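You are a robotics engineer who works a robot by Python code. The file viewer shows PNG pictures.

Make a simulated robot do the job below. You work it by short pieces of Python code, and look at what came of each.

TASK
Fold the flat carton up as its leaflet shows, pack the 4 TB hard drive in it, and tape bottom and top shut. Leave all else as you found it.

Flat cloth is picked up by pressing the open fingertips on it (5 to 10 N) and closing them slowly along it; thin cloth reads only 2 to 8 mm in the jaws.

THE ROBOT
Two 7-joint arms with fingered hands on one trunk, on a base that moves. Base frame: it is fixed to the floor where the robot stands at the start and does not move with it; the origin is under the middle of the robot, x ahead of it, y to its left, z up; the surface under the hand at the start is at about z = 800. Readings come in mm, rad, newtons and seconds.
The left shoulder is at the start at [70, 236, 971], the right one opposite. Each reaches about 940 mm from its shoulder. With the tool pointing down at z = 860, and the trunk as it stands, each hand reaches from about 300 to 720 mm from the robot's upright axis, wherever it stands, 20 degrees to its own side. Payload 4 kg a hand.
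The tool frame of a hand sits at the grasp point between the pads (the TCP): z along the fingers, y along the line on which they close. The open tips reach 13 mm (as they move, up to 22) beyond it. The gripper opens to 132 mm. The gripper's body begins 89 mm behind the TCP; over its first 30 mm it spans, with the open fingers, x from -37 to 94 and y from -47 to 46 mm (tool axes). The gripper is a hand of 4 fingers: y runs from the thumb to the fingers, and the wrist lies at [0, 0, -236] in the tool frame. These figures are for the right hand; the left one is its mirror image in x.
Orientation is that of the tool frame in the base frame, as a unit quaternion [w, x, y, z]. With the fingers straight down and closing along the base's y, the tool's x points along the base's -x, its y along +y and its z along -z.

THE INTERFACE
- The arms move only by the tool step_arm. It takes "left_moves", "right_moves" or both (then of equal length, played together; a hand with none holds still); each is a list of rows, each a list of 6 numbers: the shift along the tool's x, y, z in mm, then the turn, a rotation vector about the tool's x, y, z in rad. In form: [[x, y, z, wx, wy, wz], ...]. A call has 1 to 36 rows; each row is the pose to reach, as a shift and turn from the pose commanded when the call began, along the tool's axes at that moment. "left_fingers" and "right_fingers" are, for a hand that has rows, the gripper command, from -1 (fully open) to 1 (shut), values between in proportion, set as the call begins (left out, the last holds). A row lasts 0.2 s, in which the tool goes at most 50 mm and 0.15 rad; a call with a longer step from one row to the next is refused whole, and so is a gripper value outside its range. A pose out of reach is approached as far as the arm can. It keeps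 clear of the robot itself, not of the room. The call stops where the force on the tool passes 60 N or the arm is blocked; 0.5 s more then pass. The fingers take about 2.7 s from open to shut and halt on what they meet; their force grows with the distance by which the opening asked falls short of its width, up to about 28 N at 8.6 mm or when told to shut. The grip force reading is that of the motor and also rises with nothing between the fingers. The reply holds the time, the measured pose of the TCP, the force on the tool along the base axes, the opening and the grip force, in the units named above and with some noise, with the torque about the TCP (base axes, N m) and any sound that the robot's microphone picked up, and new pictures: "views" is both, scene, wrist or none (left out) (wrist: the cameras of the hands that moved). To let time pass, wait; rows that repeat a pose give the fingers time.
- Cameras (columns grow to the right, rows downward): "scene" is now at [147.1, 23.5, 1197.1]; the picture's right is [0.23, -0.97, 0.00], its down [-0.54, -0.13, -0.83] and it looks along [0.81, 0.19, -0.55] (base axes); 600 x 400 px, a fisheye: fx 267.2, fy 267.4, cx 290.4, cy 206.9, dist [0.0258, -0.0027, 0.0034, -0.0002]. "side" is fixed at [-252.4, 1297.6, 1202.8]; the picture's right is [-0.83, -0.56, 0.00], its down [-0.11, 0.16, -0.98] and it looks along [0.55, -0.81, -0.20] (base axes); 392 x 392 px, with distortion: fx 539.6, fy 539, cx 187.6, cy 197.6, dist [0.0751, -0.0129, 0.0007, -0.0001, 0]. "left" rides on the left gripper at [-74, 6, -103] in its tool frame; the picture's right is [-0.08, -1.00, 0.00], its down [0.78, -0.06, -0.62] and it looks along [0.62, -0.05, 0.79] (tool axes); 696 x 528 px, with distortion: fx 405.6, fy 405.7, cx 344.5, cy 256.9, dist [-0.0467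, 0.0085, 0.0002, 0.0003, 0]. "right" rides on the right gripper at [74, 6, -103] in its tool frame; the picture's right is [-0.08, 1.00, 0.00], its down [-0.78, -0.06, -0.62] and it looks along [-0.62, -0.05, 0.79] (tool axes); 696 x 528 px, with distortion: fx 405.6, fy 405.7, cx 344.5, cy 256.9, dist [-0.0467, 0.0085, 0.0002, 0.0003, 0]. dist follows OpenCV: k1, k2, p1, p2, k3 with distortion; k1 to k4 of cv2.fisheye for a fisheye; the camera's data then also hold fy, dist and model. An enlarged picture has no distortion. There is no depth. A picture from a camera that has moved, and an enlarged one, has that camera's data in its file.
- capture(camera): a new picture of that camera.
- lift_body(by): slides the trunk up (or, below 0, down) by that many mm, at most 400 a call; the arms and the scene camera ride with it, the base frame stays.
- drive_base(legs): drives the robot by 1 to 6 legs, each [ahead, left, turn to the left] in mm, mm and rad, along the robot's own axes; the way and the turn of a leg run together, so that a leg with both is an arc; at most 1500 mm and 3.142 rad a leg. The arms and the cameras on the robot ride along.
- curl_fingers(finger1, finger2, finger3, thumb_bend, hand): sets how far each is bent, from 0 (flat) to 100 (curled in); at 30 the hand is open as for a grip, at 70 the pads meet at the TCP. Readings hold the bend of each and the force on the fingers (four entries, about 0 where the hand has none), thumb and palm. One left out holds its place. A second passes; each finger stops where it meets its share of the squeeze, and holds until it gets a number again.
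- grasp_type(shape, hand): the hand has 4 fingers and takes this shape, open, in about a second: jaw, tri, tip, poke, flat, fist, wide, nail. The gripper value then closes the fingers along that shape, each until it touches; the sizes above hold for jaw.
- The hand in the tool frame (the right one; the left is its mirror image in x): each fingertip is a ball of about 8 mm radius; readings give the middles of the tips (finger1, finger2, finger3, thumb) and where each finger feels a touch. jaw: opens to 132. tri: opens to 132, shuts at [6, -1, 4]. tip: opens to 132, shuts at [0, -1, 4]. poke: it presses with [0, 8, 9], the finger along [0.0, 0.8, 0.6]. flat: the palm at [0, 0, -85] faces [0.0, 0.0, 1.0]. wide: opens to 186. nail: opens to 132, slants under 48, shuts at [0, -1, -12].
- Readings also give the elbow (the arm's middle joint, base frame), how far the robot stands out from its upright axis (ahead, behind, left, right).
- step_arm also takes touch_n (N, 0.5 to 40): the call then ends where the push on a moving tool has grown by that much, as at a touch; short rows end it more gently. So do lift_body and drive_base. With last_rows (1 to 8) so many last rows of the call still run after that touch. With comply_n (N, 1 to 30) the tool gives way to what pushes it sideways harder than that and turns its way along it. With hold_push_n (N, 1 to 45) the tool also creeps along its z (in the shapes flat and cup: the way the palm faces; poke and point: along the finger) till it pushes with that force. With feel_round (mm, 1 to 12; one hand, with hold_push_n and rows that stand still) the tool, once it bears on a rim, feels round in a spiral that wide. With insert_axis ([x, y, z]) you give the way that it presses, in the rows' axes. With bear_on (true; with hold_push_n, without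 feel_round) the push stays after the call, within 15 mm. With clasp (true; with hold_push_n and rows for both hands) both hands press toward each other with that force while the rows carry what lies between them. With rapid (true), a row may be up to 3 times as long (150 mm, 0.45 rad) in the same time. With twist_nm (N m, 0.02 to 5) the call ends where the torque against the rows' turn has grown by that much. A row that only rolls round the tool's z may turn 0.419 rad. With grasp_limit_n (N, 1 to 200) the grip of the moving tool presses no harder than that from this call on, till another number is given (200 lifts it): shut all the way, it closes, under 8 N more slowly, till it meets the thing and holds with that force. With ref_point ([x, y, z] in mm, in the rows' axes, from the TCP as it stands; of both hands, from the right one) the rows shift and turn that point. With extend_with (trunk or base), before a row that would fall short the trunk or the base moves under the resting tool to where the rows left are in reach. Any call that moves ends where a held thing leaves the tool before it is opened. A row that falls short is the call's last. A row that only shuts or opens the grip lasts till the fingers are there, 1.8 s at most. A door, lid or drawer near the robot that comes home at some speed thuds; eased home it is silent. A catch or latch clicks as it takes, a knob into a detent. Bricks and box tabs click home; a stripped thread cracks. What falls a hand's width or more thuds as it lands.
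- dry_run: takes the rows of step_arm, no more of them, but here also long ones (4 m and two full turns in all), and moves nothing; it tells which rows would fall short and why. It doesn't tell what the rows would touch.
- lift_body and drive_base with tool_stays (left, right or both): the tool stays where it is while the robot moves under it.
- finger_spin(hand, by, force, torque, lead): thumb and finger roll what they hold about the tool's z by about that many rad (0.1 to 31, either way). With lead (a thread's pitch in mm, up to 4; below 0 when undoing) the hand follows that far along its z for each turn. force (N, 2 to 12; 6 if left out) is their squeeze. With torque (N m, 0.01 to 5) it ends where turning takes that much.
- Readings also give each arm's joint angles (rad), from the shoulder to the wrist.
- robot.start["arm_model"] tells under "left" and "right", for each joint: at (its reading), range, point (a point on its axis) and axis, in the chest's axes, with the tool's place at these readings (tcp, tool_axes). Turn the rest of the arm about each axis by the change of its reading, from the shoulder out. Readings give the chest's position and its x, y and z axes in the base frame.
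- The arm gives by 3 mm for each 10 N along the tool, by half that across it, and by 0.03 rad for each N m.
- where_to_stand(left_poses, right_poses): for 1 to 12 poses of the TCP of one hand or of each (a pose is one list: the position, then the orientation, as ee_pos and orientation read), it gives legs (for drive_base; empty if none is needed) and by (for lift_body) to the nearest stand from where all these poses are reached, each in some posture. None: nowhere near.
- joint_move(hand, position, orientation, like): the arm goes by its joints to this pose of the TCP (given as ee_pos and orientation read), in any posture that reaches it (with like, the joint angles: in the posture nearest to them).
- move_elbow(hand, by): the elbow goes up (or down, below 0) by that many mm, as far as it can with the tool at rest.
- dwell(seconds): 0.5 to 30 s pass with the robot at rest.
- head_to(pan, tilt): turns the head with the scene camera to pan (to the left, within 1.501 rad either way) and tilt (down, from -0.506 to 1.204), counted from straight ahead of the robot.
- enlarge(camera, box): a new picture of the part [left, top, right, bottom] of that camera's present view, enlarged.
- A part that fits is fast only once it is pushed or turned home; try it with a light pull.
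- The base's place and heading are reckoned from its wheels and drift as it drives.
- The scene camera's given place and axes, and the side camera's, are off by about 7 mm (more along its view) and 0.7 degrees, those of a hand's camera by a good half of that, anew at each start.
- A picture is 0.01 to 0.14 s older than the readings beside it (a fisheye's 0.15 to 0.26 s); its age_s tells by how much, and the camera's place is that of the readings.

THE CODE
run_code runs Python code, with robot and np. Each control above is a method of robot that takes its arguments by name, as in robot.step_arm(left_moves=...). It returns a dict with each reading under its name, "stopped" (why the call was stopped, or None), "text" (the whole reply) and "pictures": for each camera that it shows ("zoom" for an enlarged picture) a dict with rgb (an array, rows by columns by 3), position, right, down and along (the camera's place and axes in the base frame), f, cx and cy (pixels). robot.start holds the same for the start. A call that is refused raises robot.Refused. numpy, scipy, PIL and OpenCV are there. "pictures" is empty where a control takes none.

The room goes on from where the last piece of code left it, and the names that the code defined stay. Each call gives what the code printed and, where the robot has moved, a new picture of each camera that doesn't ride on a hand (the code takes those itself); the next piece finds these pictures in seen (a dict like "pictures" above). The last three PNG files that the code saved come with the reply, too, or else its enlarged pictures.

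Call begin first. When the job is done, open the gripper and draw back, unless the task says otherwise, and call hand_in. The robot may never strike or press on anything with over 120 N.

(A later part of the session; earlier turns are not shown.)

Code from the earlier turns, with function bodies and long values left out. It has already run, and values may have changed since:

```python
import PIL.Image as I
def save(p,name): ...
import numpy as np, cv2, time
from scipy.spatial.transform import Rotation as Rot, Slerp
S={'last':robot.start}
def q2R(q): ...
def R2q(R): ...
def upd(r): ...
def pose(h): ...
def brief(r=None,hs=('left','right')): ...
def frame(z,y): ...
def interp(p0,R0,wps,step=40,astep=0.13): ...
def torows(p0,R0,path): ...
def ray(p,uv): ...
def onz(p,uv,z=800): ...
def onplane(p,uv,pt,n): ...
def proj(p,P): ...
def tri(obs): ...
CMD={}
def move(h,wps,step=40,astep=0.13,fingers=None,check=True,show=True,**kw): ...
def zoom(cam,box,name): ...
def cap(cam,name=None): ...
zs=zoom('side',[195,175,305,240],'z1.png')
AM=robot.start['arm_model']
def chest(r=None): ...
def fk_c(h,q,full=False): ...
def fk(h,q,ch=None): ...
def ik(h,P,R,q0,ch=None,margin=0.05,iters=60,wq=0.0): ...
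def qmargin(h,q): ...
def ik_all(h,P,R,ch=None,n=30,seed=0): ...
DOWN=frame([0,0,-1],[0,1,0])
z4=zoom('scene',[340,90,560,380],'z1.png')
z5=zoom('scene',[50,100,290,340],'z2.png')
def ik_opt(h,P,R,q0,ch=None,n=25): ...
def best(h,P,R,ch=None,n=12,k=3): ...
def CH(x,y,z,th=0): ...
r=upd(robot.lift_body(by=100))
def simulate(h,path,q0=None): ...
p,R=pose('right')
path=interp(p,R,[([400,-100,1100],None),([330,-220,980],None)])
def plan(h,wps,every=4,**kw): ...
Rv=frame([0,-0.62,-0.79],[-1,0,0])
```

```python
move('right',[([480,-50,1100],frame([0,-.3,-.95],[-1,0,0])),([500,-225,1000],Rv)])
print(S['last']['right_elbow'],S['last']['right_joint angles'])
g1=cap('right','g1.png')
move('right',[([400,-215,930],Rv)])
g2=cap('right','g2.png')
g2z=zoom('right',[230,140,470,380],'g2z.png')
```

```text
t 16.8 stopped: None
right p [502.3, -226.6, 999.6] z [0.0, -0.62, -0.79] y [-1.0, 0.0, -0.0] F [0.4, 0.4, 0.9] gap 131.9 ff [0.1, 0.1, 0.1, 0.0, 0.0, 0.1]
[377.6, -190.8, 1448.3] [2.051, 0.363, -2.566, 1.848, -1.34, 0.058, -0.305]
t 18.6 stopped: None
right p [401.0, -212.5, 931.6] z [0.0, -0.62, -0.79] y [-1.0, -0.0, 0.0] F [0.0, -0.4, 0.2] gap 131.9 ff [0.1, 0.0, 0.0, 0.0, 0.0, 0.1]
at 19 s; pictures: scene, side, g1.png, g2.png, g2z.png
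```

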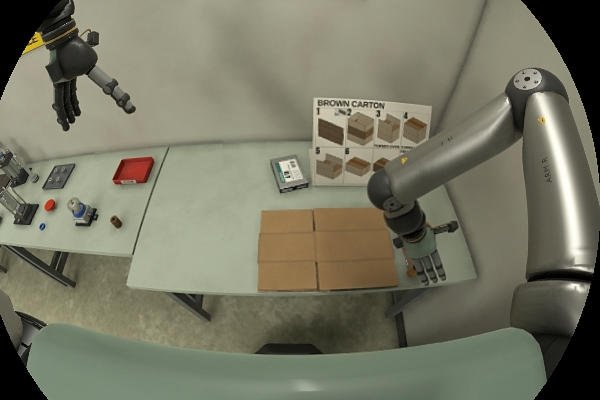

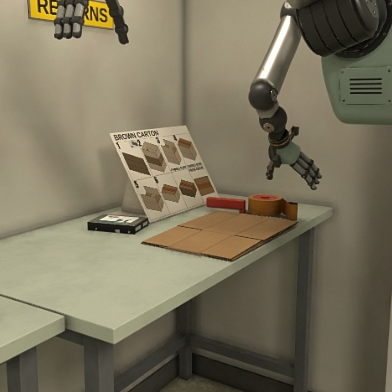

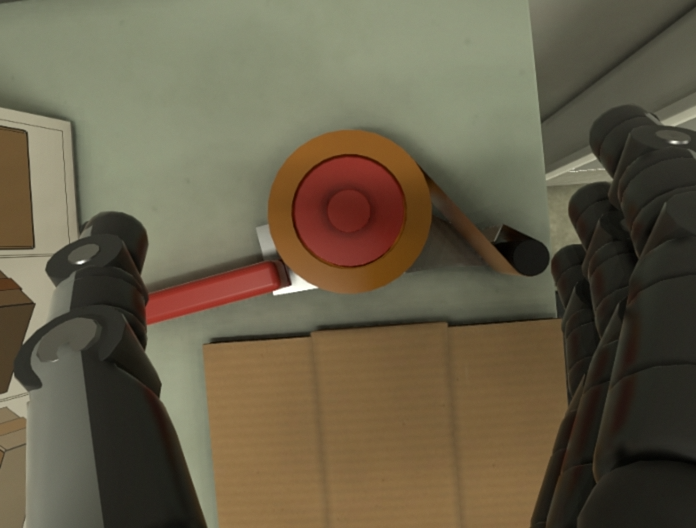

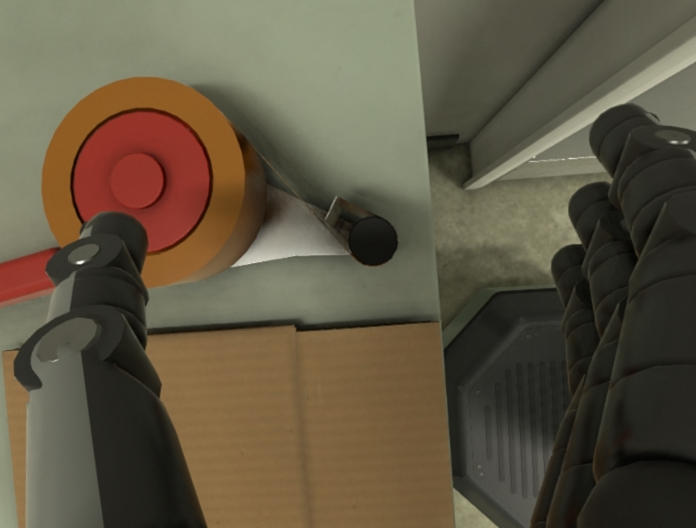

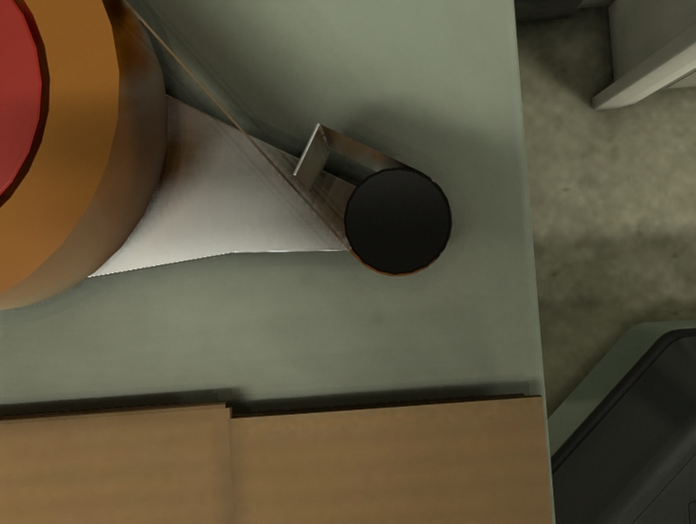

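```python
move('right',[([412,-225,900],Rv)])
g3=cap('right'); u=proj(g3,[[400,-218,853]])[0]; print(u)
g3z=zoom('right',[u[0]-80,u[1]-70,u[0]+80,u[1]+70],'g3z.png')
Rv2=frame([0,-0.15,-1],[-1,0,0])
move('right',[([385,-270,930],frame([0,-0.3,-1],[-1,0,0])),([375,-270,900],Rv2)])
print(S['last']['right_elbow'])
g4=cap('right','g4.png'); u=proj(g4,[[400,-218,830]])[0]; print(u)
g4z=zoom('right',[u[0]-80,u[1]-70,u[0]+80,u[1]+70],'g4z.png')
```

```text
t 19.4 stopped: None
right p [411.4, -227.5, 901.1] z [-0.0, -0.62, -0.79] y [-1.0, 0.0, -0.0] F [0.0, 0.6, 0.3] gap 131.9 ff [0.1, 0.0, 0.0, 0.0, 0.0, 0.0]
[375.6 265.8]
t 21.0 stopped: None
right p [373.8, -271.2, 897.4] z [0.0, -0.15, -0.99] y [-1.0, -0.0, -0.0] F [-0.3, 0.6, 0.1] gap 131.9 ff [0.0, 0.0, 0.1, 0.1, 0.1, 0.0]
[203.3, -404.5, 1349.7]
[307.6 273.6]
at 21 s; pictures: scene, side, g3z.png, g4.png, g4z.png
```

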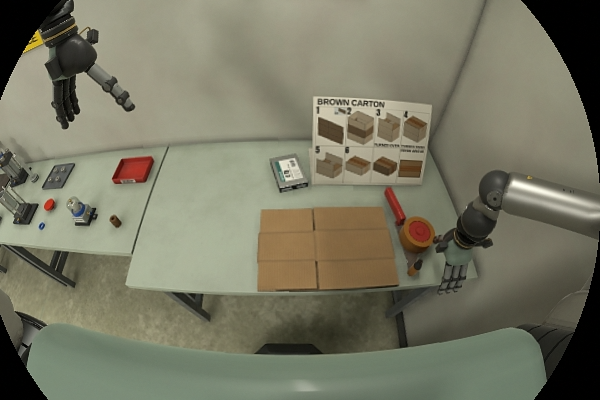

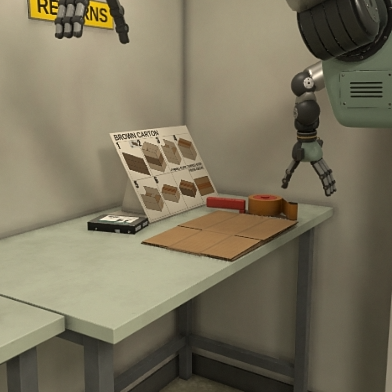

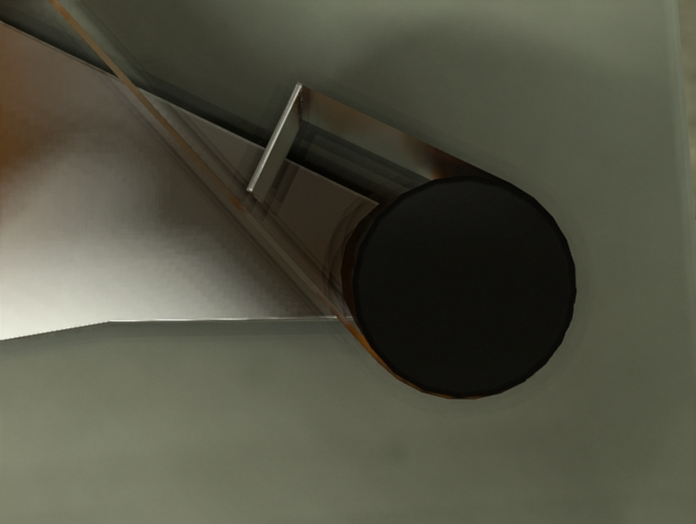

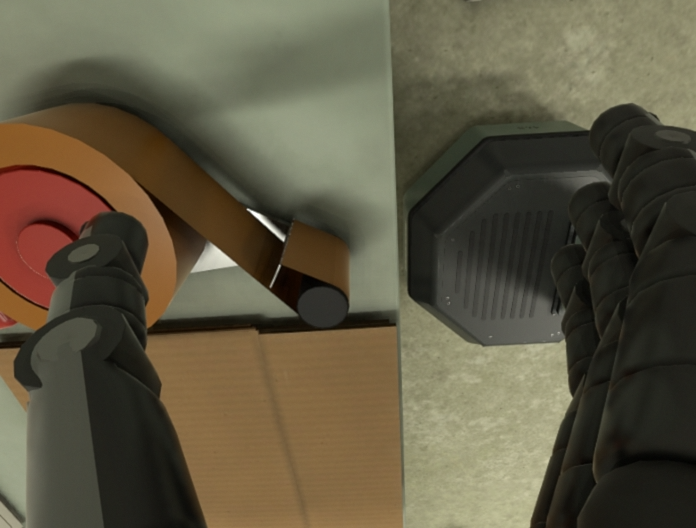

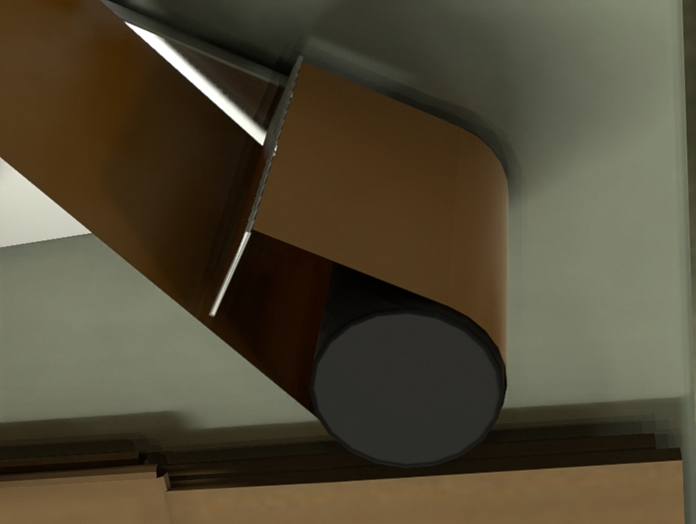

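```python
move('right',[([420,-220,960],Rv)])
print('roller top',tri([(g2z,(398,221)),(g3z,(465,288)),(g4z,(409,388)),(g1,(530,257))]))
print('blade tip top',tri([(g2z,(320,124)),(g3z,(300,84)),(g4z,(249,231))]))
print('blade base top',tri([(g2z,(294,175)),(g3z,(250,190)),(g4z,(212,316))]))
print('hub',tri([(g1,(349,210)),(g2,(137,180)),(g4,(47,249))]))
print('blade tip bottom',onz(g4z,[(302,57)],803))
print('roller rim',onz(g3z,[(354,288),(576,288),(465,178),(465,398)],854))
print('roll rim',onz(g1,[(268,211),(432,211),(350,130),(350,293)],852))
move('right',[([600,-200,980],Rv)])
g5=cap('right','g5.png')
print(S['last']['right_elbow'])
```

```text
t 22.4 stopped: None
right p [421.0, -220.3, 959.5] z [-0.01, -0.62, -0.78] y [-1.0, 0.01, 0.0] F [-0.2, -0.3, -0.4] gap 131.9 ff [0.0, 0.1, 0.1, 0.1, 0.1, 0.1]
roller top (array([ 388.8, -215.3,  858. ]), [0.6, 1.5, 1.7, 0.7])
blade tip top (array([ 405.9, -239. ,  856.1]), [0.4, 1.5, 1.5])
blade base top (array([ 412.4, -227.4,  856.5]), [0.4, 1.6, 1.3])
hub (array([ 506.8, -254.7,  860.4]), [2.1, 1.2, 2.6])
blade tip bottom [[ 407.6 -238.4  803. ]]
roller rim [[ 399.7 -215.3  854. ]
 [ 374.4 -213.8  854. ]
 [ 386.2 -227.2  854. ]
 [ 387.8 -201.9  854. ]]
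roll rim [[ 561.2 -257.6  852. ]
 [ 449.2 -250.2  852. ]
 [ 501.2 -309.3  852. ]
 [ 508.  -198.   852. ]]
t 24.0 stopped: None
right p [600.2, -197.6, 981.1] z [0.0, -0.62, -0.79] y [-1.0, -0.01, 0.0] F [-0.2, -0.7, -0.3] gap 131.9 ff [0.1, 0.0, 0.0, 0.1, 0.1, 0.0]
[404.5, -134.8, 1394.1]
at 24 s; pictures: scene, side, g5.png
```

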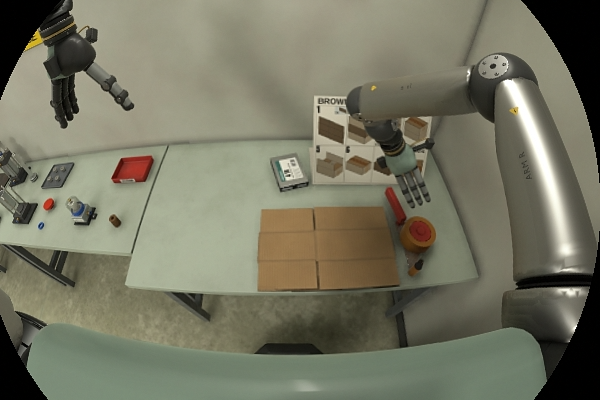

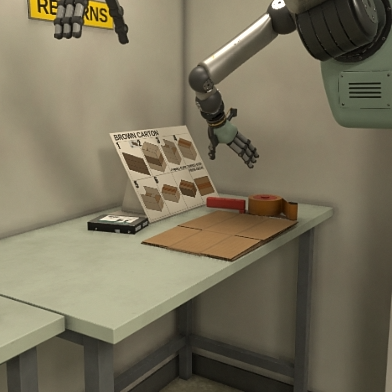

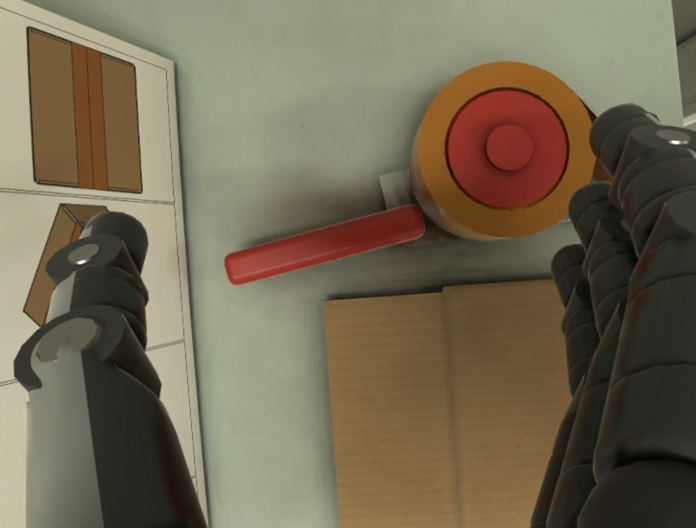

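```python
g5z=zoom('right',[210,150,450,310],'g5z.png')
move('right',[([610,-120,940],frame([0,-0.75,-0.66],[-1,0,0]))])
g6=cap('right','g6.png')
```

```text
DRY: right hand would fall short: row 3 (row 3: joint 3, 5 at its end (1 is at the shoulder); short by 21.0 mm and 0.052 rad; the last pose is in reach with the trunk moved by 100.0 mm; with extend_with the robot looks for a place from which the rows are in reach)
right fingertips at the last pose, as now bent (base frame): [[535.0, -138.0, 952.0], [535.0, -123.0, 935.0], [535.0, -108.0, 917.0], [684.0, -122.0, 935.0]]
at 24 s; pictures: scene, side, g5z.png, g6.png
```

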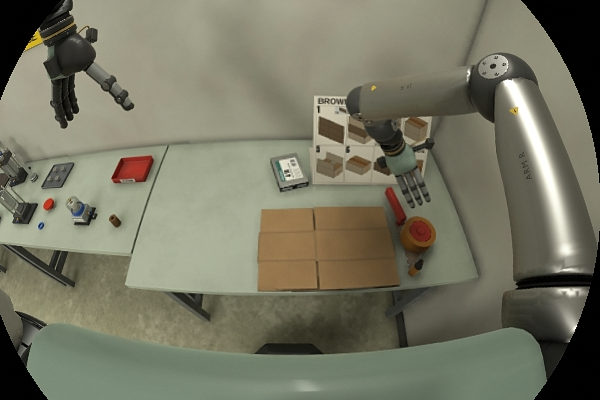

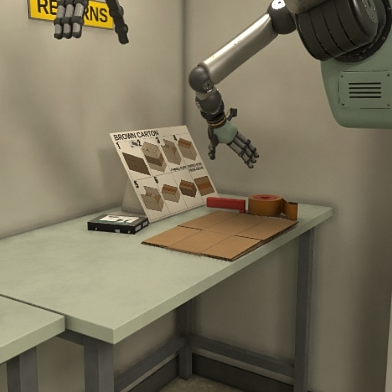

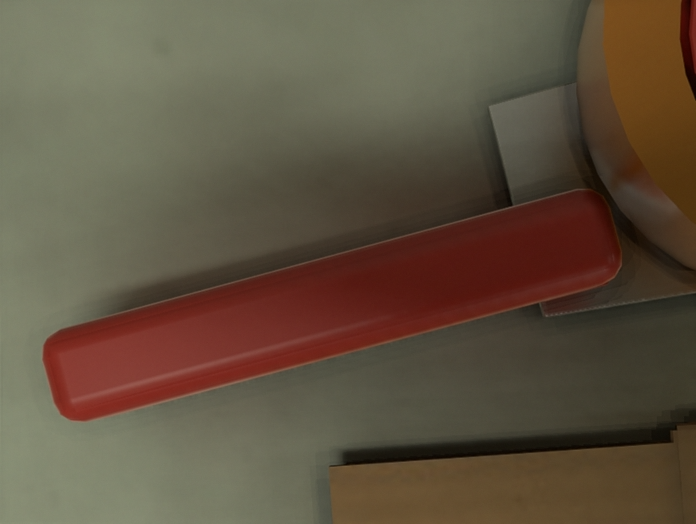

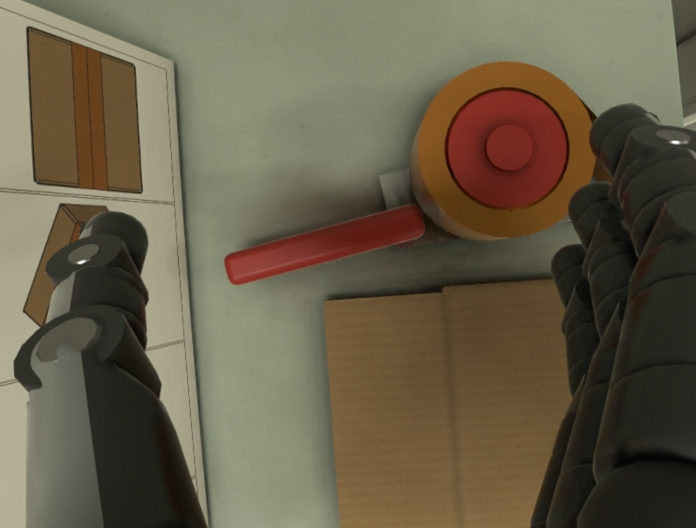

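```python
H=onz(g5z,[(42,333),(62,424),(607,184),(626,276)],840); print(H)
hc0=(H[0]+H[1])/2; hc1=(H[2]+H[3])/2; print(hc0,hc1,np.linalg.norm(hc0-hc1),np.degrees(np.arctan2(*(hc0-hc1)[[1,0]])))
print('plate',onz(g5z,[(489,105),(544,316)],802), onz(g2z,[(232,252),(345,251),(88,276)],802))
n=np.array([-(hc0-hc1)[1],(hc0-hc1)[0],0]); n/=np.linalg.norm(n)
print('side view',onplane(zs,[(41,160),(41,193),(178,170),(178,205),(349,178),(349,241)],hc0+n*10,n))
print('carton',onz(g5z,[(331,466),(671,441)],807),onz(g2z,[(540,396),(230,415)],807))
print('hub',tri([(g1,(349,210)),(g2,(137,180)),(g5,(509,147))]))
print('table edge',onz(g2z,[(515,0),(553,523)],800),onz(g4,[(388,0),(405,527)],800))
```

```text
[[ 689.  -197.6  840. ]
 [ 685.4 -176.1  840. ]
 [ 555.9 -224.6  840. ]
 [ 552.7 -203.3  840. ]]
[ 687.2 -186.9  840. ] [ 554.3 -214.   840. ] 135.64704177544152 11.515338665143501
plate [[ 580.  -251.8  802. ]
 [ 568.6 -195.7  802. ]] [[ 437.1 -210.8  802. ]
 [ 403.8 -209.1  802. ]
 [ 480.5 -206.3  802. ]]
side view [[ 678.5 -178.5  851.5]
 [ 678.2 -178.5  820.4]
 [ 549.8 -204.7  852.6]
 [ 549.1 -204.8  820.5]
 [ 399.2 -235.3  857.9]
 [ 397.1 -235.8  802. ]]
carton [[ 626.2 -159.7  807. ]
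 [ 538.3 -161.8  807. ]] [[ 350.6 -164.5  807. ]
 [ 439.7 -163.7  807. ]]
hub (array([ 504.6, -252.5,  865.2]), [0.5, 0.0, 0.5])
table edge [[ 349.7 -279.5  800. ]
 [ 347.8 -126.   800. ]] [[ 352.2 -340.1  800. ]
 [ 344.7  102.5  800. ]]
at 24 s; pictures: none, as the robot has not moved
```

```python
GUN0=dict(roller=np.array([388.5,-215]),ang=np.radians(11.5))
move('right',[([480,0,1080],frame([0,0,-1],[-1,0,0]))])
ims=[]
u=proj(cap('side'),[np.array(S['last']['right_ee_pos'])+[0,0,60]])[0]
box=[u[0]-55,max(0,u[1]-55),u[0]+55,max(0,u[1]-55)+110]
for sh in ['flat','poke','fist','wide','nail','tip','jaw']:
    r=upd(robot.grasp_type(shape=sh,hand='right')); print(sh,r['right_bend'],r['right_fingertips'])
    ims.append(robot.enlarge(camera='side',box=[int(b) for b in box])['pictures']['zoom']['rgb'])
for b in (0,15,50,70,85,100):
    r=upd(robot.curl_fingers(finger1=b,finger2=b,finger3=b,thumb_bend=min(b,50),hand='right')); print(b,r['right_bend'],r['right_fingertips'])
    if b in (0,50,70,85,100): ims.append(robot.enlarge(camera='side',box=[int(b) for b in box])['pictures']['zoom']['rgb'])
r=upd(robot.grasp_type(shape='jaw',hand='right'))
I.fromarray(np.vstack([np.hstack(ims[i:i+4]) for i in (0,4,8)]).astype('uint8')).save('shapes.png')
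```

```text
t 25.9 stopped: None
right p [478.7, 1.3, 1079.2] z [-0.0, -0.0, -1.0] y [-1.0, 0.0, 0.0] F [0.5, 0.0, 0.3] gap 131.9 ff [0.0, 0.1, 0.0, 0.0, 0.0, 0.1]
flat [62.0, 52.0, 62.0, 22.0] [[22.4, 13.3, 16.1], [0.0, 30.9, 17.1], [-23.5, 12.6, 15.4], [-0.2, 20.1, 1.8]]
poke [81.0, 79.0, 81.0, 86.0] [[22.8, 9.3, -31.4], [0.0, 10.3, -29.0], [-23.1, 9.1, -31.2], [-0.2, 4.1, 4.1]]
fist [100.0, 71.0, 100.0, 36.0] [[23.5, -40.1, -96.3], [-0.5, 1.5, 7.5], [-23.4, -39.7, -101.0], [-0.4, -7.1, 1.6]]
wide [25.0, 32.0, 30.0, 0.0] [[22.7, 78.5, 3.0], [0.2, 70.4, 5.6], [-23.2, 74.6, 5.5], [0.3, -97.2, -12.2]]
nail [2.0, 29.0, 1.0, 21.0] [[22.7, 101.7, -11.9], [0.1, 75.5, 5.0], [-22.5, 103.2, -11.9], [0.6, -76.9, 3.1]]
tip [1.0, 30.0, 1.0, 30.0] [[23.0, 101.7, -11.0], [0.6, 74.5, 5.1], [-22.7, 102.1, -12.0], [0.6, -76.0, 2.7]]
jaw [29.0, 30.0, 30.0, 30.0] [[22.9, 74.7, 4.8], [0.6, 74.5, 5.1], [-23.8, 75.2, 4.0], [0.6, -76.0, 2.7]]
0 [1.0, 1.0, 0.0, 2.0] [[22.6, 103.0, -13.7], [-0.4, 103.1, -13.3], [-23.4, 104.7, -12.9], [1.0, -94.2, -8.2]]
15 [15.0, 14.0, 15.0, 11.0] [[23.4, 90.7, -2.5], [-0.1, 90.1, -2.9], [-23.6, 90.3, -3.5], [-0.7, -89.7, -3.9]]
50 [40.0, 41.0, 41.0, 32.0] [[23.2, 56.6, 8.7], [0.0, 55.5, 8.3], [-23.6, 56.1, 7.3], [0.4, -72.1, 4.3]]
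70 [68.0, 68.0, 68.0, 50.0] [[22.6, 11.3, 6.0], [0.1, 10.4, 6.7], [-22.9, 10.8, 6.0], [-0.1, -43.5, 4.1]]
85 [84.0, 84.0, 84.0, 50.0] [[22.9, -13.3, -13.3], [0.4, -12.5, -15.0], [-23.3, -12.9, -15.0], [-0.1, -41.9, 3.2]]
100 [97.0, 98.0, 98.0, 39.0] [[22.2, -22.3, -38.9], [-0.7, -22.7, -38.9], [-23.4, -22.4, -38.7], [0.1, -37.1, 1.8]]
at 41 s; pictures: scene, side, shapes.png
```

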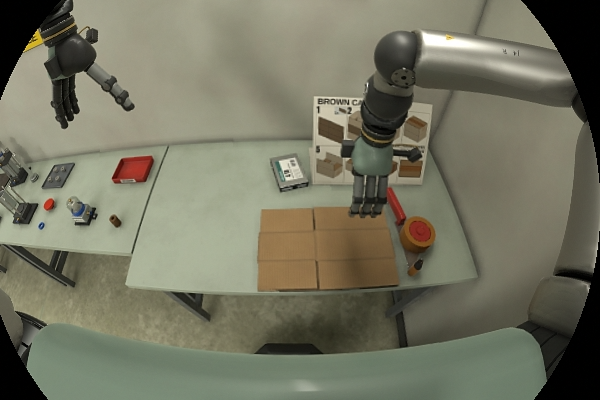

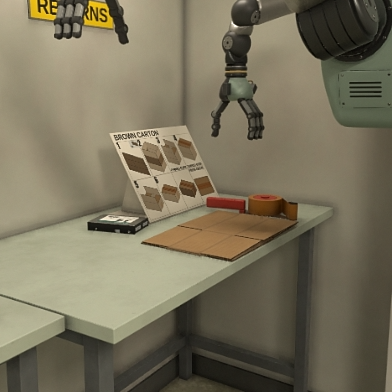

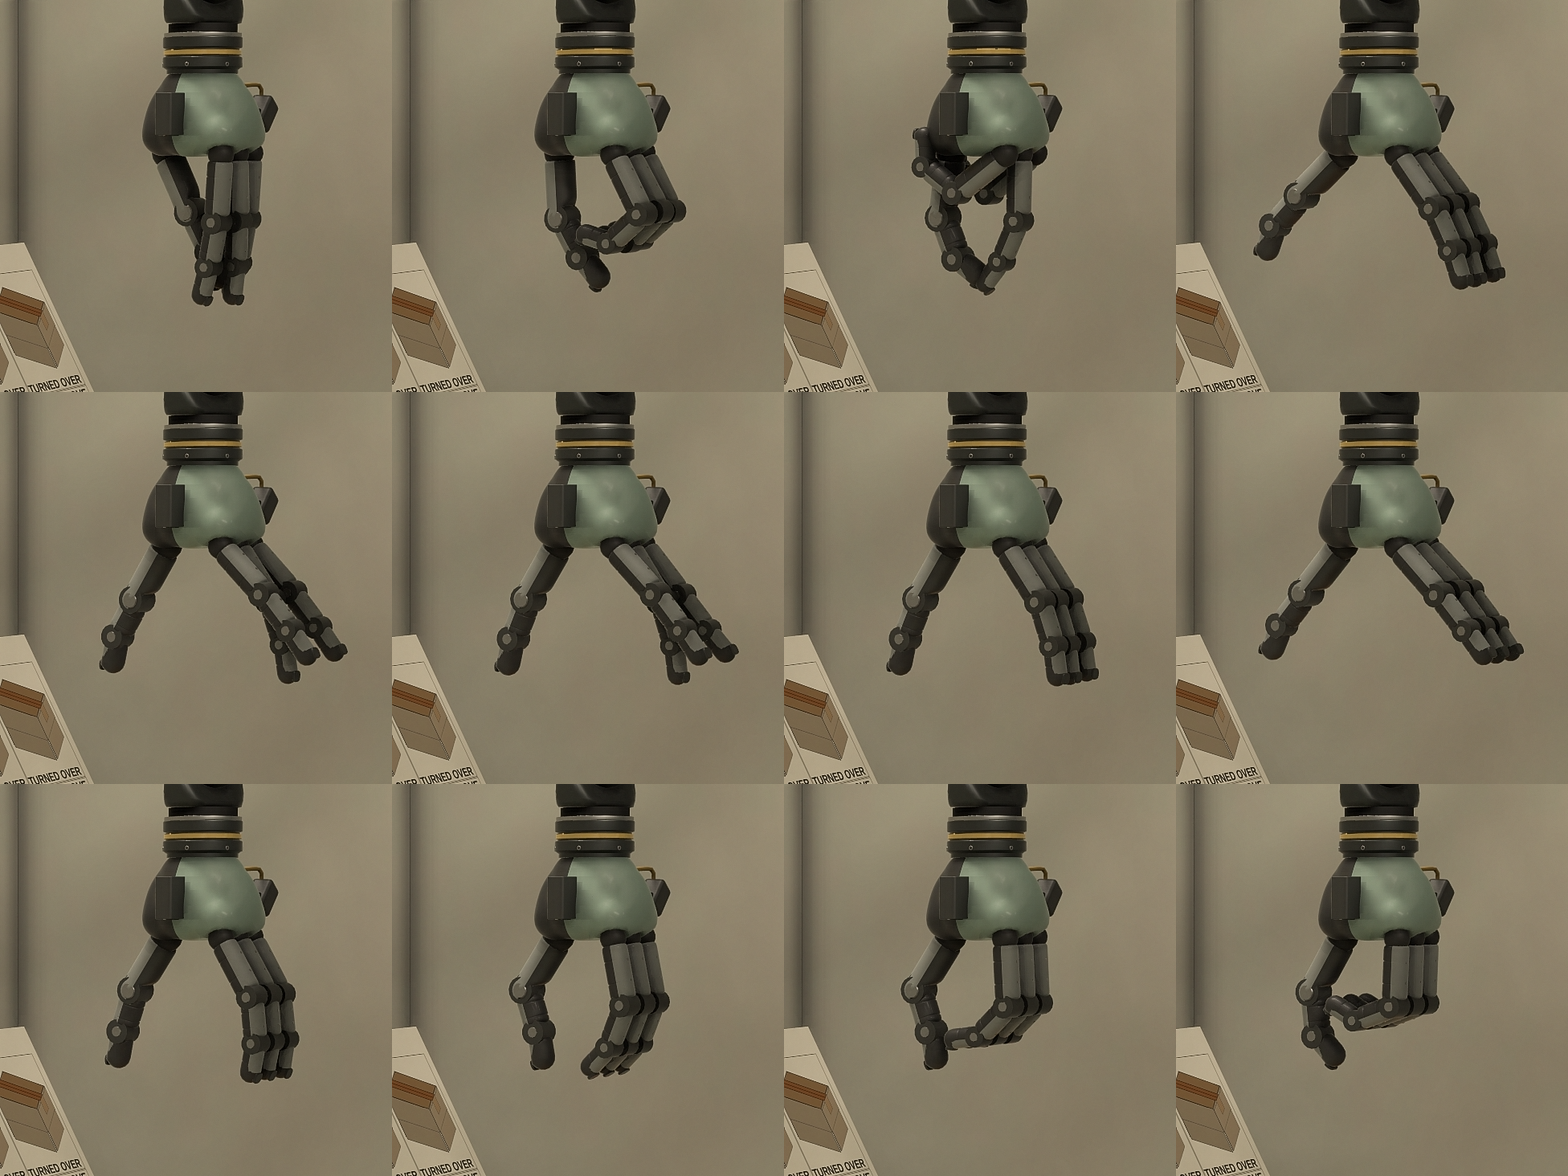

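```python
ims=[]
def shape(h,sh,t=2.0):
    robot.grasp_type(shape=sh,hand=h); return upd(robot.dwell(seconds=t))
def grip(h,v,n=10,**kw):
    return upd(robot.step_arm(**{h+'_moves':[[0]*6]*n,h+'_fingers':v},**kw))
def snap(): ims.append(robot.enlarge(camera='side',box=[int(b) for b in box])['pictures']['zoom']['rgb'])
for sh in ['flat','wide','jaw']:
    r=shape('right',sh); print(sh,r['right_bend'],r['right_fingertips'],r['right_finger_gap']); snap()
for v in (0,0.7,1):
    r=grip('right',v); print(v,r['right_bend'],r['right_fingertips'],r['right_finger_gap'],r['right_grip_force']); snap()
r=grip('right',-1,14)
I.fromarray(np.vstack([np.hstack(ims[i:i+3]) for i in (0,3)]).astype('uint8')).save('shapes.png')
zoom('side',[205,205,300,270],'z1.png');
```

```text
flat [65.0, 50.0, 64.0, 19.0] [[22.6, 8.7, 14.0], [-0.7, 34.8, 16.4], [-23.2, 8.5, 13.9], [-0.7, 23.0, 0.3]] 126.3
wide [1.0, 2.0, 5.0, 0.0] [[22.9, 104.0, -12.4], [-0.7, 100.0, -9.4], [-23.4, 99.3, -7.8], [0.1, -101.8, -15.3]] 185.0
jaw [30.0, 30.0, 30.0, 28.0] [[22.8, 73.4, 5.1], [0.1, 74.1, 5.7], [-22.9, 74.3, 4.4], [0.6, -75.9, 3.0]] 131.9
0 [50.0, 50.0, 50.0, 51.0] [[22.8, 40.9, 4.9], [0.0, 40.9, 4.6], [-22.7, 41.1, 4.7], [0.0, -42.0, 3.4]] 65.4 0.1
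0.7 [64.0, 64.0, 64.0, 64.0] [[23.7, 17.9, 5.2], [0.1, 18.5, 4.5], [-22.5, 17.6, 5.2], [0.5, -20.1, 4.0]] 19.9 0.0
1 [76.0, 67.0, 75.0, 71.0] [[23.4, -5.1, 0.8], [0.3, 11.7, 6.9], [-22.9, -3.1, 0.8], [0.4, 1.2, 0.7]] 0.1 27.8
at 65 s; pictures: scene, side, shapes.png, z1.png
```

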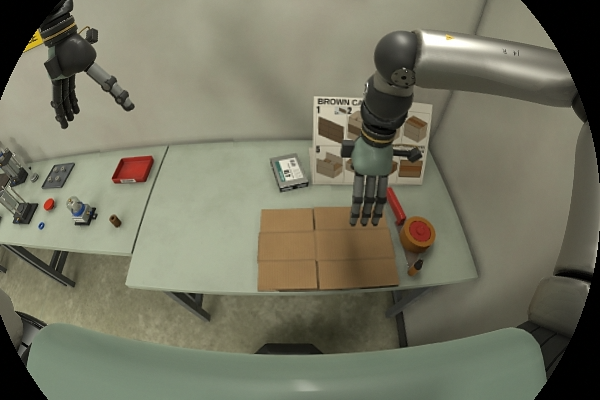

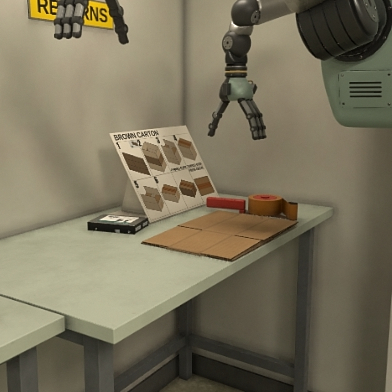

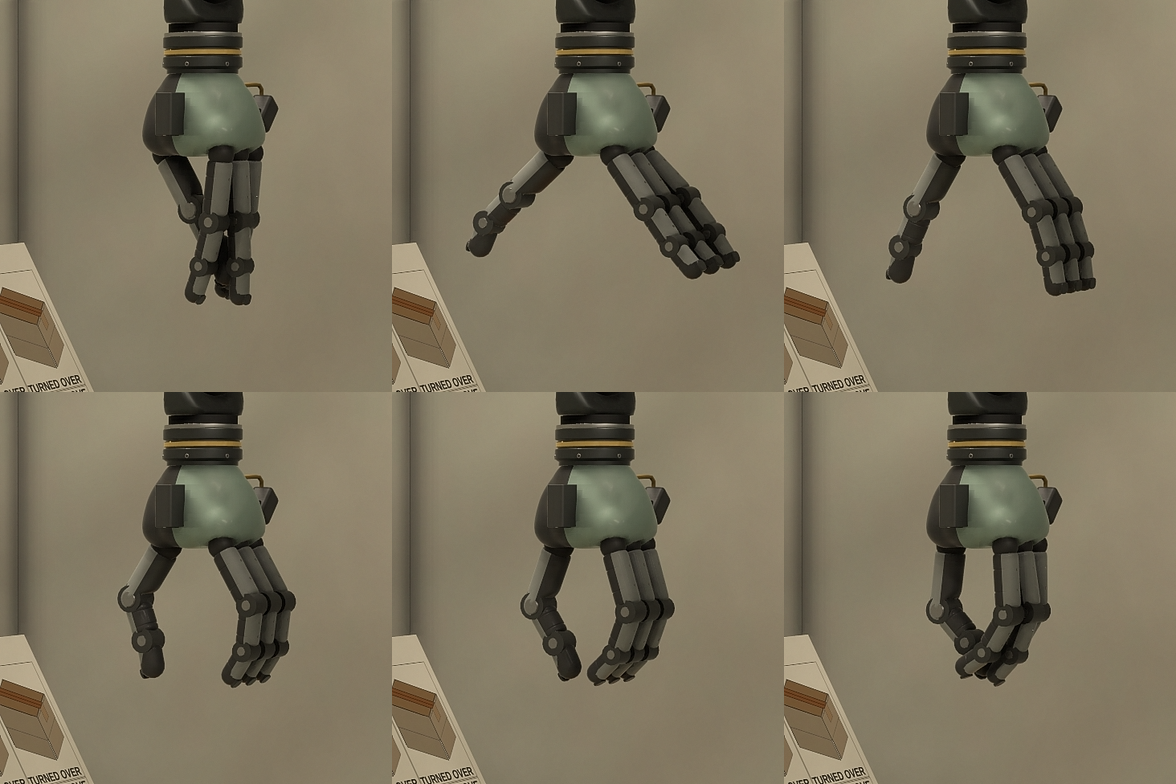

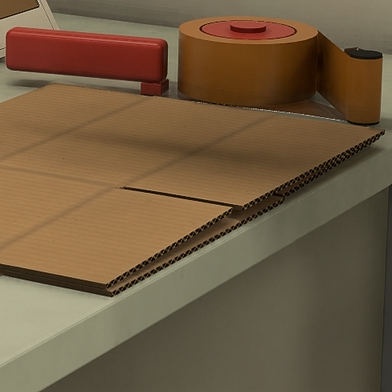

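```python
def move2(wl,wr,step=40,astep=0.13,lf=None,rf=None,check=True,show=True,**kw):
    # wl, wr: equally long lists of waypoints
    cur={h:pose(h) for h in ('left','right')}; paths={'left':[],'right':[]}
    for a,b in zip(wl,wr):
        seg={}; n=1
        for h,w in (('left',a),('right',b)):
            p,R=cur[h]; p1=p if w[0] is None else np.array(w[0],float); R1=R if w[1] is None else w[1]
            rv=Rot.from_matrix(R.T@R1).as_rotvec(); seg[h]=(p,R,p1,rv); cur[h]=(p1,R1)
            n=max(n,int(np.ceil(max(np.linalg.norm(p1-p)/step,np.linalg.norm(rv)/astep))))
        for h,(p,R,p1,rv) in seg.items():
            paths[h]+=[(p+(p1-p)*i/n,R@Rot.from_rotvec(rv*i/n).as_matrix()) for i in range(1,n+1)]
    r=None
    while paths['left']:
        a={}
        for h in paths:
            ch,paths[h]=paths[h][:36],paths[h][36:]; a[h+'_moves']=torows(*pose(h),ch)
        if check:
            t=robot.dry_run(**a)['text']
            if 'would fall short' in t: print('DRY:',t); return None
        if lf is not None: a['left_fingers']=lf
        if rf is not None: a['right_fingers']=rf
        r=upd(robot.step_arm(**a,**kw))
        if r['stopped']: break
    if show: brief(r)
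    return r
def tips(h):
    p,R=pose(h); return p+np.array(S['last'][h+'_fingertips'])@R.T
def jinfo():
    for h in ('left','right'): print(h,'q',S['last'][h+'_joint angles'],'elbow',S['last'][h+'_elbow'])
Rm=frame([0,0,-1],[0,-1,0])
jinfo()
plan('right',[([470,-120,950],Rm),([470,-120,820],Rm),([489,10,820],Rm),([489,178,965],Rm)])
plan('left',[([490,420,1200],frame([0,0,-1],[-1,0,0])),([489,452,1000],Rm),([489,452,813],Rm)])
plan('left',[([490,420,1200],frame([0,0,-1],[1,0,0])),([489,452,1000],Rm),([489,452,813],Rm)])
```

```text
left q [-0.363, 2.555, 0.541, 1.609, -1.459, 0.888, -2.588] elbow [198.8, 567.4, 1581.8]
right q [2.135, 0.555, -2.049, 1.997, -1.227, 0.365, -0.178] elbow [340.4, -242.1, 1467.5]
[2.12, 0.56, -2.08, 2.0, -1.21, 0.35, -0.31] 0.001 [ 341.7 -246.8 1463.2]
[2.1, 0.63, -2.19, 2.03, -1.13, 0.26, -0.86] 0.0 [ 334.5 -269.5 1448.9]
[2.08, 0.69, -2.31, 2.03, -1.05, 0.18, -1.42] 0.001 [ 327.1 -289.  1434.2]
[2.06, 0.74, -2.44, 2.0, -0.96, 0.12, -2.0] 0.001 [ 320.5 -304.6 1419.7]
[1.74, 0.65, -2.48, 1.81, -0.76, -0.03, -2.07] 0.0 [ 359.3 -279.4 1339.1]
[1.66, 0.35, -2.33, 1.7, -0.84, -0.0, -1.83] 0.0 [ 405.5 -183.2 1322.4]
[1.79, 0.16, -2.15, 1.7, -1.01, 0.15, -1.62] 0.0 [ 413.7 -111.9 1373.7]
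[1.85, 0.04, -2.06, 1.63, -1.08, 0.25, -1.55] 0.0 [ 409.5  -70.3 1397.5]
every row is in reach
right fingertips at the last pose, as now bent (base frame): [[512.0, 103.0, 958.0], [489.0, 102.0, 958.0], [466.0, 102.0, 958.0], [489.0, 252.0, 960.0]]
[-0.37, 2.52, 0.56, 1.66, -1.42, 0.85, -2.4] 0.024 [ 199.1  576.3 1577.6]
[-0.45, 2.49, 0.67, 1.73, -1.41, 0.79, -1.79] 0.0 [ 216.7  582.  1563.8]
[-0.53, 2.45, 0.78, 1.82, -1.38, 0.71, -1.17] 0.001 [ 232.7  590.7 1546.3]
[-0.63, 2.44, 0.87, 1.89, -1.35, 0.63, -0.57] 0.001 [ 251.7  592.6 1530. ]
[-0.75, 2.37, 0.87, 1.95, -1.3, 0.49, -0.05] 0.001 [ 266.1  611.5 1495.5]
[-0.88, 2.32, 0.87, 1.97, -1.24, 0.35, 0.44] 0.001 [ 279.5  624.2 1461. ]
[-1.03, 2.29, 0.86, 1.95, -1.18, 0.22, 0.9] 0.0 [ 291.9  631.9 1425.7]
[-1.1, 2.52, 0.43, 1.88, -0.66, 0.13, 1.1] 0.024 [ 341.   579.5 1420.3]
[-1.1, 2.52, 0.26, 1.92, -0.43, 0.05, 1.07] 0.204 [ 339.2  583.6 1417.3]
left hand would fall short: row 30, 31 (row 30: joint 1, 2 at its end (1 is at the shoulder); short by 16.0 mm and 0.0 rad; another posture of the arm reaches the last pose; with extend_with the robot looks for a place from which the rows are in reach)
left fingertips at the last pose, as now bent (base frame): [[466.0, 379.0, 809.0], [489.0, 379.0, 809.0], [512.0, 379.0, 809.0], [489.0, 529.0, 810.0]]
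[-0.37, 2.52, 0.56, 1.67, -1.42, 0.85, -2.64] 0.024 [ 199.1  576.3 1577.6]
[-0.4, 2.52, 0.6, 1.77, -1.32, 0.81, -2.95] 0.013 [ 207.5  575.6 1573.8]
[-0.31, 2.52, 0.53, 2.06, -1.0, 0.68, -2.95] 0.194 [ 184.7  576.9 1583.7]
[-0.5, 2.52, 0.89, 2.2, -1.11, 0.58, -2.95] 0.458 [ 228.6  570.  1565.6]
[-0.9, 2.52, 1.31, 2.46, -1.42, 0.22, -2.95] 0.711 [ 309.4  565.5 1495. ]
[-1.1, 2.52, 1.65, 2.46, -1.42, -0.07, -2.95] 1.311 [ 336.6  564.7 1452.6]
[-1.1, 2.52, 1.12, 2.46, -1.42, -0.18, -2.95] 1.518 [ 342.2  567.2 1437.5]
[-1.1, 2.52, 1.05, 2.46, -1.42, -0.64, -2.95] 1.778 [ 342.6  568.1 1435.4]
[-1.1, 2.52, 0.74, 2.46, -1.42, -0.5, -2.95] 1.75 [ 342.8  573.  1427.1]
left hand would fall short: row 7, 8, 9, 10, 11, 12, 13, 14, 15, 16, 17, 18, 19, 20, 21, 22, 23, 24, 25, 26, 27, 30, 31 (row 7: joint 2, 7 at its end (1 is at the shoulder); short by 8.0 mm and 0.122 rad; another posture of the arm reaches the last pose; with extend_with the robot looks for a place from which the rows are in reach)
left fingertips at the last pose, as now bent (base frame): [[466.0, 379.0, 809.0], [489.0, 379.0, 809.0], [512.0, 379.0, 809.0], [489.0, 529.0, 810.0]]
at 65 s; pictures: scene, side
```

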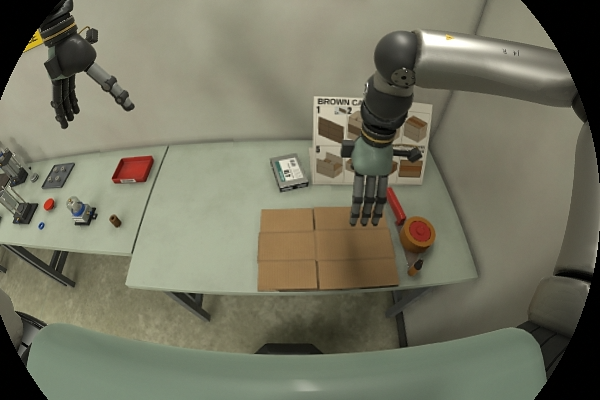

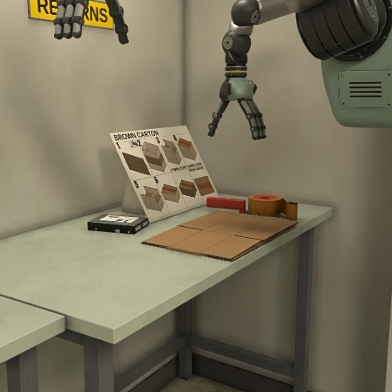

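```python
for m,q,el in best('left',[489,452,1050],Rm,n=20): print(round(m,2),np.round(q,2).tolist(),el)
q,e,el=ik_opt('left',[489,452,1050],Rm,[2.0,0.5,-2.1,1.9,-1.1,0.3,1.0]); print(np.round(q,2).tolist(),e,el)
r=upd(robot.joint_move(hand='left',position=[489,452,1050],orientation=R2q(Rm),like=[float(v) for v in q])); brief(); jinfo()
```

```text
0.24 [2.2, 0.85, -2.29, 1.96, -1.22, 0.29, 1.01] [ 281.   632.4 1444.3]
0.22 [-0.85, 2.34, 0.72, 1.97, -1.12, 0.33, 1.04] [ 279.3  620.7 1466.8]
[2.2, 0.85, -2.29, 1.96, -1.22, 0.29, 1.01] 0.0007657253283644671 [ 281.   632.4 1444.3]
t 71.4 stopped: None
left p [489.4, 451.9, 1049.8] z [-0.0, -0.0, -1.0] y [0.0, -1.0, -0.0] F [-0.2, 0.2, -0.7] gap 132.0 ff [0.0, 0.0, 0.0, 0.1, 0.1, 0.0]
right p [479.8, 2.7, 1079.4] z [-0.0, 0.0, -1.0] y [-1.0, 0.0, 0.0] F [-0.5, 0.6, 0.1] gap 131.6 ff [0.1, 0.1, 0.0, 0.1, 0.1, 0.1]
left q [2.154, 0.881, -2.201, 1.965, -1.286, 0.269, 1.007] elbow [278.1, 638.9, 1435.2]
right q [2.14, 0.553, -2.056, 1.998, -1.22, 0.367, -0.176] elbow [337.7, -243.5, 1468.3]
at 71 s; pictures: scene, side
```

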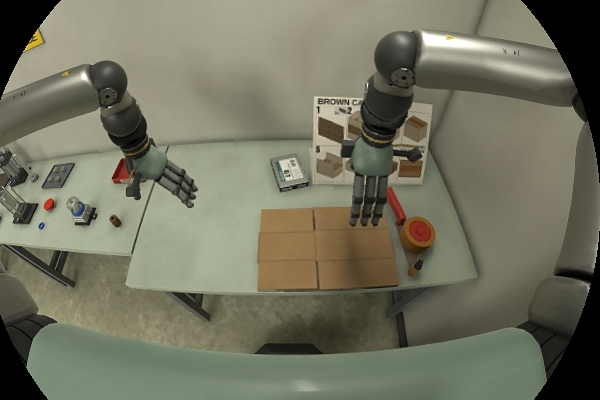

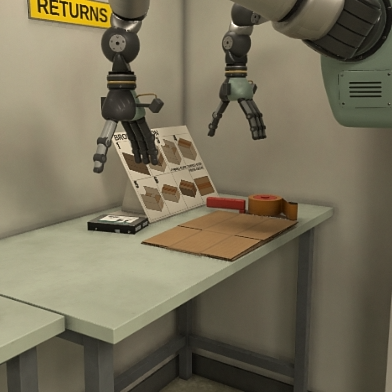

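```python
move2([([489,452,840],Rm)],[([480,-122,880],Rm)])
move('left',[([489,452,800],Rm)],step=3,touch_n=3)
print(tips('left'))
r=upd(robot.curl_fingers(finger1=38,finger2=38,finger3=38,thumb_bend=0,hand='right')); r=upd(robot.dwell(seconds=1.5))
print(r['right_fingertips']); print(tips('right')); jinfo()
pr=cap('right','r.png')
```

```text
t 74.5 stopped: None
left p [486.8, 452.6, 840.2] z [0.0, 0.0, -1.0] y [0.0, -1.0, 0.0] F [-1.0, -0.7, -1.0] gap 132.0 ff [0.0, 0.0, 0.0, 0.1, 0.0, 0.1]
right p [480.8, -125.8, 876.9] z [0.0, 0.0, -1.0] y [0.0, -1.0, -0.0] F [0.1, -0.9, 0.2] gap 131.6 ff [0.0, 0.0, 0.1, 0.0, 0.0, 0.0]
t 77.4 stopped: stopped in row 12 (left hand): the force on the tool changed by as much as was asked; the commanded pose now lies on the row's line, as far along as the tool got
left p [489.4, 451.1, 811.1] z [0.0, -0.0, -1.0] y [-0.0, -1.0, 0.0] F [0.4, -0.4, 1.1] gap 132.0 ff [0.4, 0.2, 0.2, 0.0, 0.2, 0.0]
[[465.9 376.6 806.1]
 [489.2 376.8 805.8]
 [512.4 377.9 806.1]
 [488.5 526.9 808.6]]
[[23.1, 60.5, 5.3], [0.8, 61.4, 5.0], [-23.2, 61.0, 4.8], [0.0, -94.0, -8.2]]
[[ 504.  -186.3  872. ]
 [ 481.7 -187.2  872.2]
 [ 457.7 -186.8  872.3]
 [ 481.2  -31.8  885.4]]
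left q [1.538, 0.815, -2.14, 1.702, -0.981, -0.099, 0.862] elbow [329.2, 623.6, 1290.0]
right q [1.714, 0.827, -2.169, 1.868, -1.066, -0.052, -2.14] elbow [324.3, -323.2, 1331.4]
at 80 s; pictures: scene, side, r.png
```

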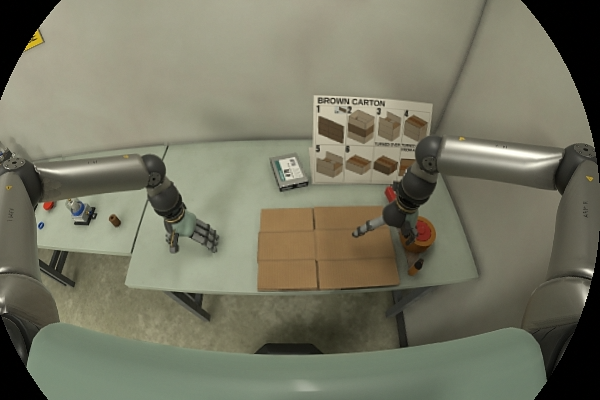

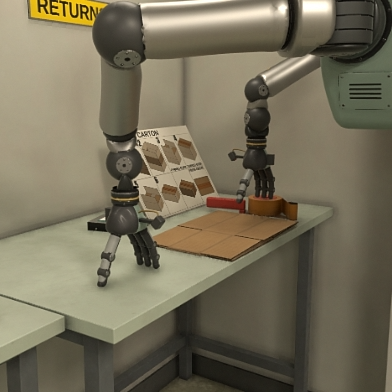

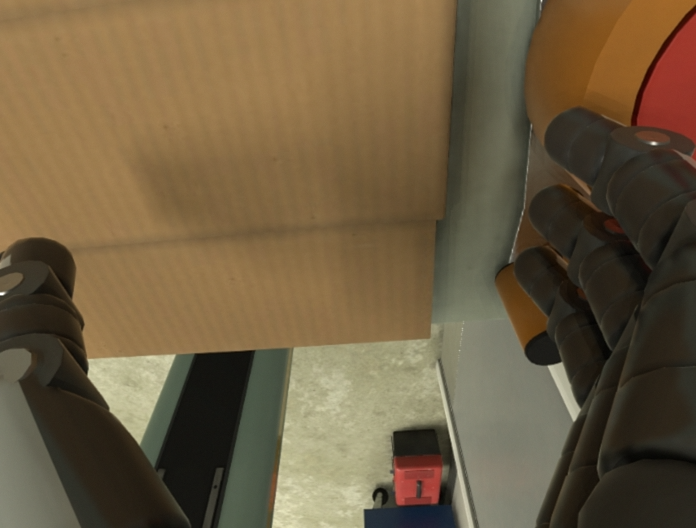

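```python
print('edge C',onz(pr,[(443,219),(455,5),(431,338)],815))
print('plate',onz(pr,[(527,190),(513,255),(541,10)],801))
print('roll low',onz(pr,[(526,80)],805))
def sync(hs=('left','right'),t=0.5):
    upd(robot.dwell(seconds=t))
    for h in hs: CMD[h]=pose(h)
def cmd(h): return CMD[h]
def run(paths,check=True,show=True,lf=None,rf=None,**kw):
    paths={h:list(p) for h,p in paths.items()}; hs=list(paths); r=None
    while paths[hs[0]]:
        a={}; last={}
        for h in hs:
            ch,paths[h]=paths[h][:36],paths[h][36:]; a[h+'_moves']=torows(*CMD[h],ch); last[h]=ch[-1]
        if check:
            t=robot.dry_run(**a)['text']
            if 'would fall short' in t: print('DRY:',t); raise RuntimeError('out of reach')
        if lf is not None: a['left_fingers']=lf
        if rf is not None: a['right_fingers']=rf
        r=upd(robot.step_arm(**a,**kw))
        for h in hs: CMD[h]=last[h]
        if r['stopped'] or 'hold_push_n' in kw or 'comply_n' in kw:
            for h in hs: CMD[h]=(pose(h)[0],CMD[h][1] if np.linalg.norm(Rot.from_matrix(CMD[h][1].T@pose(h)[1]).as_rotvec())<0.02 else pose(h)[1])
        if r['stopped']: break
    if show: brief(r,hs)
    return r
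def move(h,wps,step=40,astep=0.13,f=None,**kw):
    path=interp(*CMD[h],wps,step,astep)
    if h=='right' and kw.get('check',True):
        ey=min(el[1] for q,e,el in simulate(h,path[::2]+[path[-1]]))
        if ey<-385: raise RuntimeError('elbow near wall %f'%ey)
    if f is not None: kw['lf' if h=='left' else 'rf']=f
    return run({h:path},**kw)
def move2(wl,wr,step=40,astep=0.13,**kw):
    cur=dict(CMD); paths={'left':[],'right':[]}
    for a,b in zip(wl,wr):
        seg={}; n=1
        for h,w in (('left',a),('right',b)):
            p,R=cur[h]; p1=p if w[0] is None else np.array(w[0],float); R1=R if w[1] is None else w[1]
            rv=Rot.from_matrix(R.T@R1).as_rotvec(); seg[h]=(p,R,p1,rv); cur[h]=(p1,R1)
            n=max(n,int(np.ceil(max(np.linalg.norm(p1-p)/step,np.linalg.norm(rv)/astep))))
        for h,(p,R,p1,rv) in seg.items():
            paths[h]+=[(p+(p1-p)*i/n,R@Rot.from_rotvec(rv*i/n).as_matrix()) for i in range(1,n+1)]
    return run(paths,**kw)
def rel(h,d,**kw): return move(h,[(CMD[h][0]+np.array(d,float),None)],**kw)
sync()
move('right',[([472,-118,877],Rm)])
print(tips('right'))
```

```text
edge C [[ 444.  -171.5  815. ]
 [ 535.  -170.1  815. ]
 [ 356.5 -170.2  815. ]]
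plate [[ 449.1 -216.3  801. ]
 [ 407.4 -216.4  801. ]
 [ 529.5 -207.1  801. ]]
roll low [[ 504.3 -204.3  805. ]]
t 81.2 stopped: None
right p [472.7, -118.8, 877.4] z [0.0, -0.0, -1.0] y [-0.0, -1.0, -0.0] F [0.0, -0.4, 0.4] gap 142.2 ff [0.1, 0.0, 0.0, 0.0, 0.1, 0.1]
[[ 495.7 -179.3  872.2]
 [ 473.4 -180.2  872.4]
 [ 449.4 -179.8  872.5]
 [ 472.9  -24.8  885.6]]
at 81 s; pictures: scene, side
```

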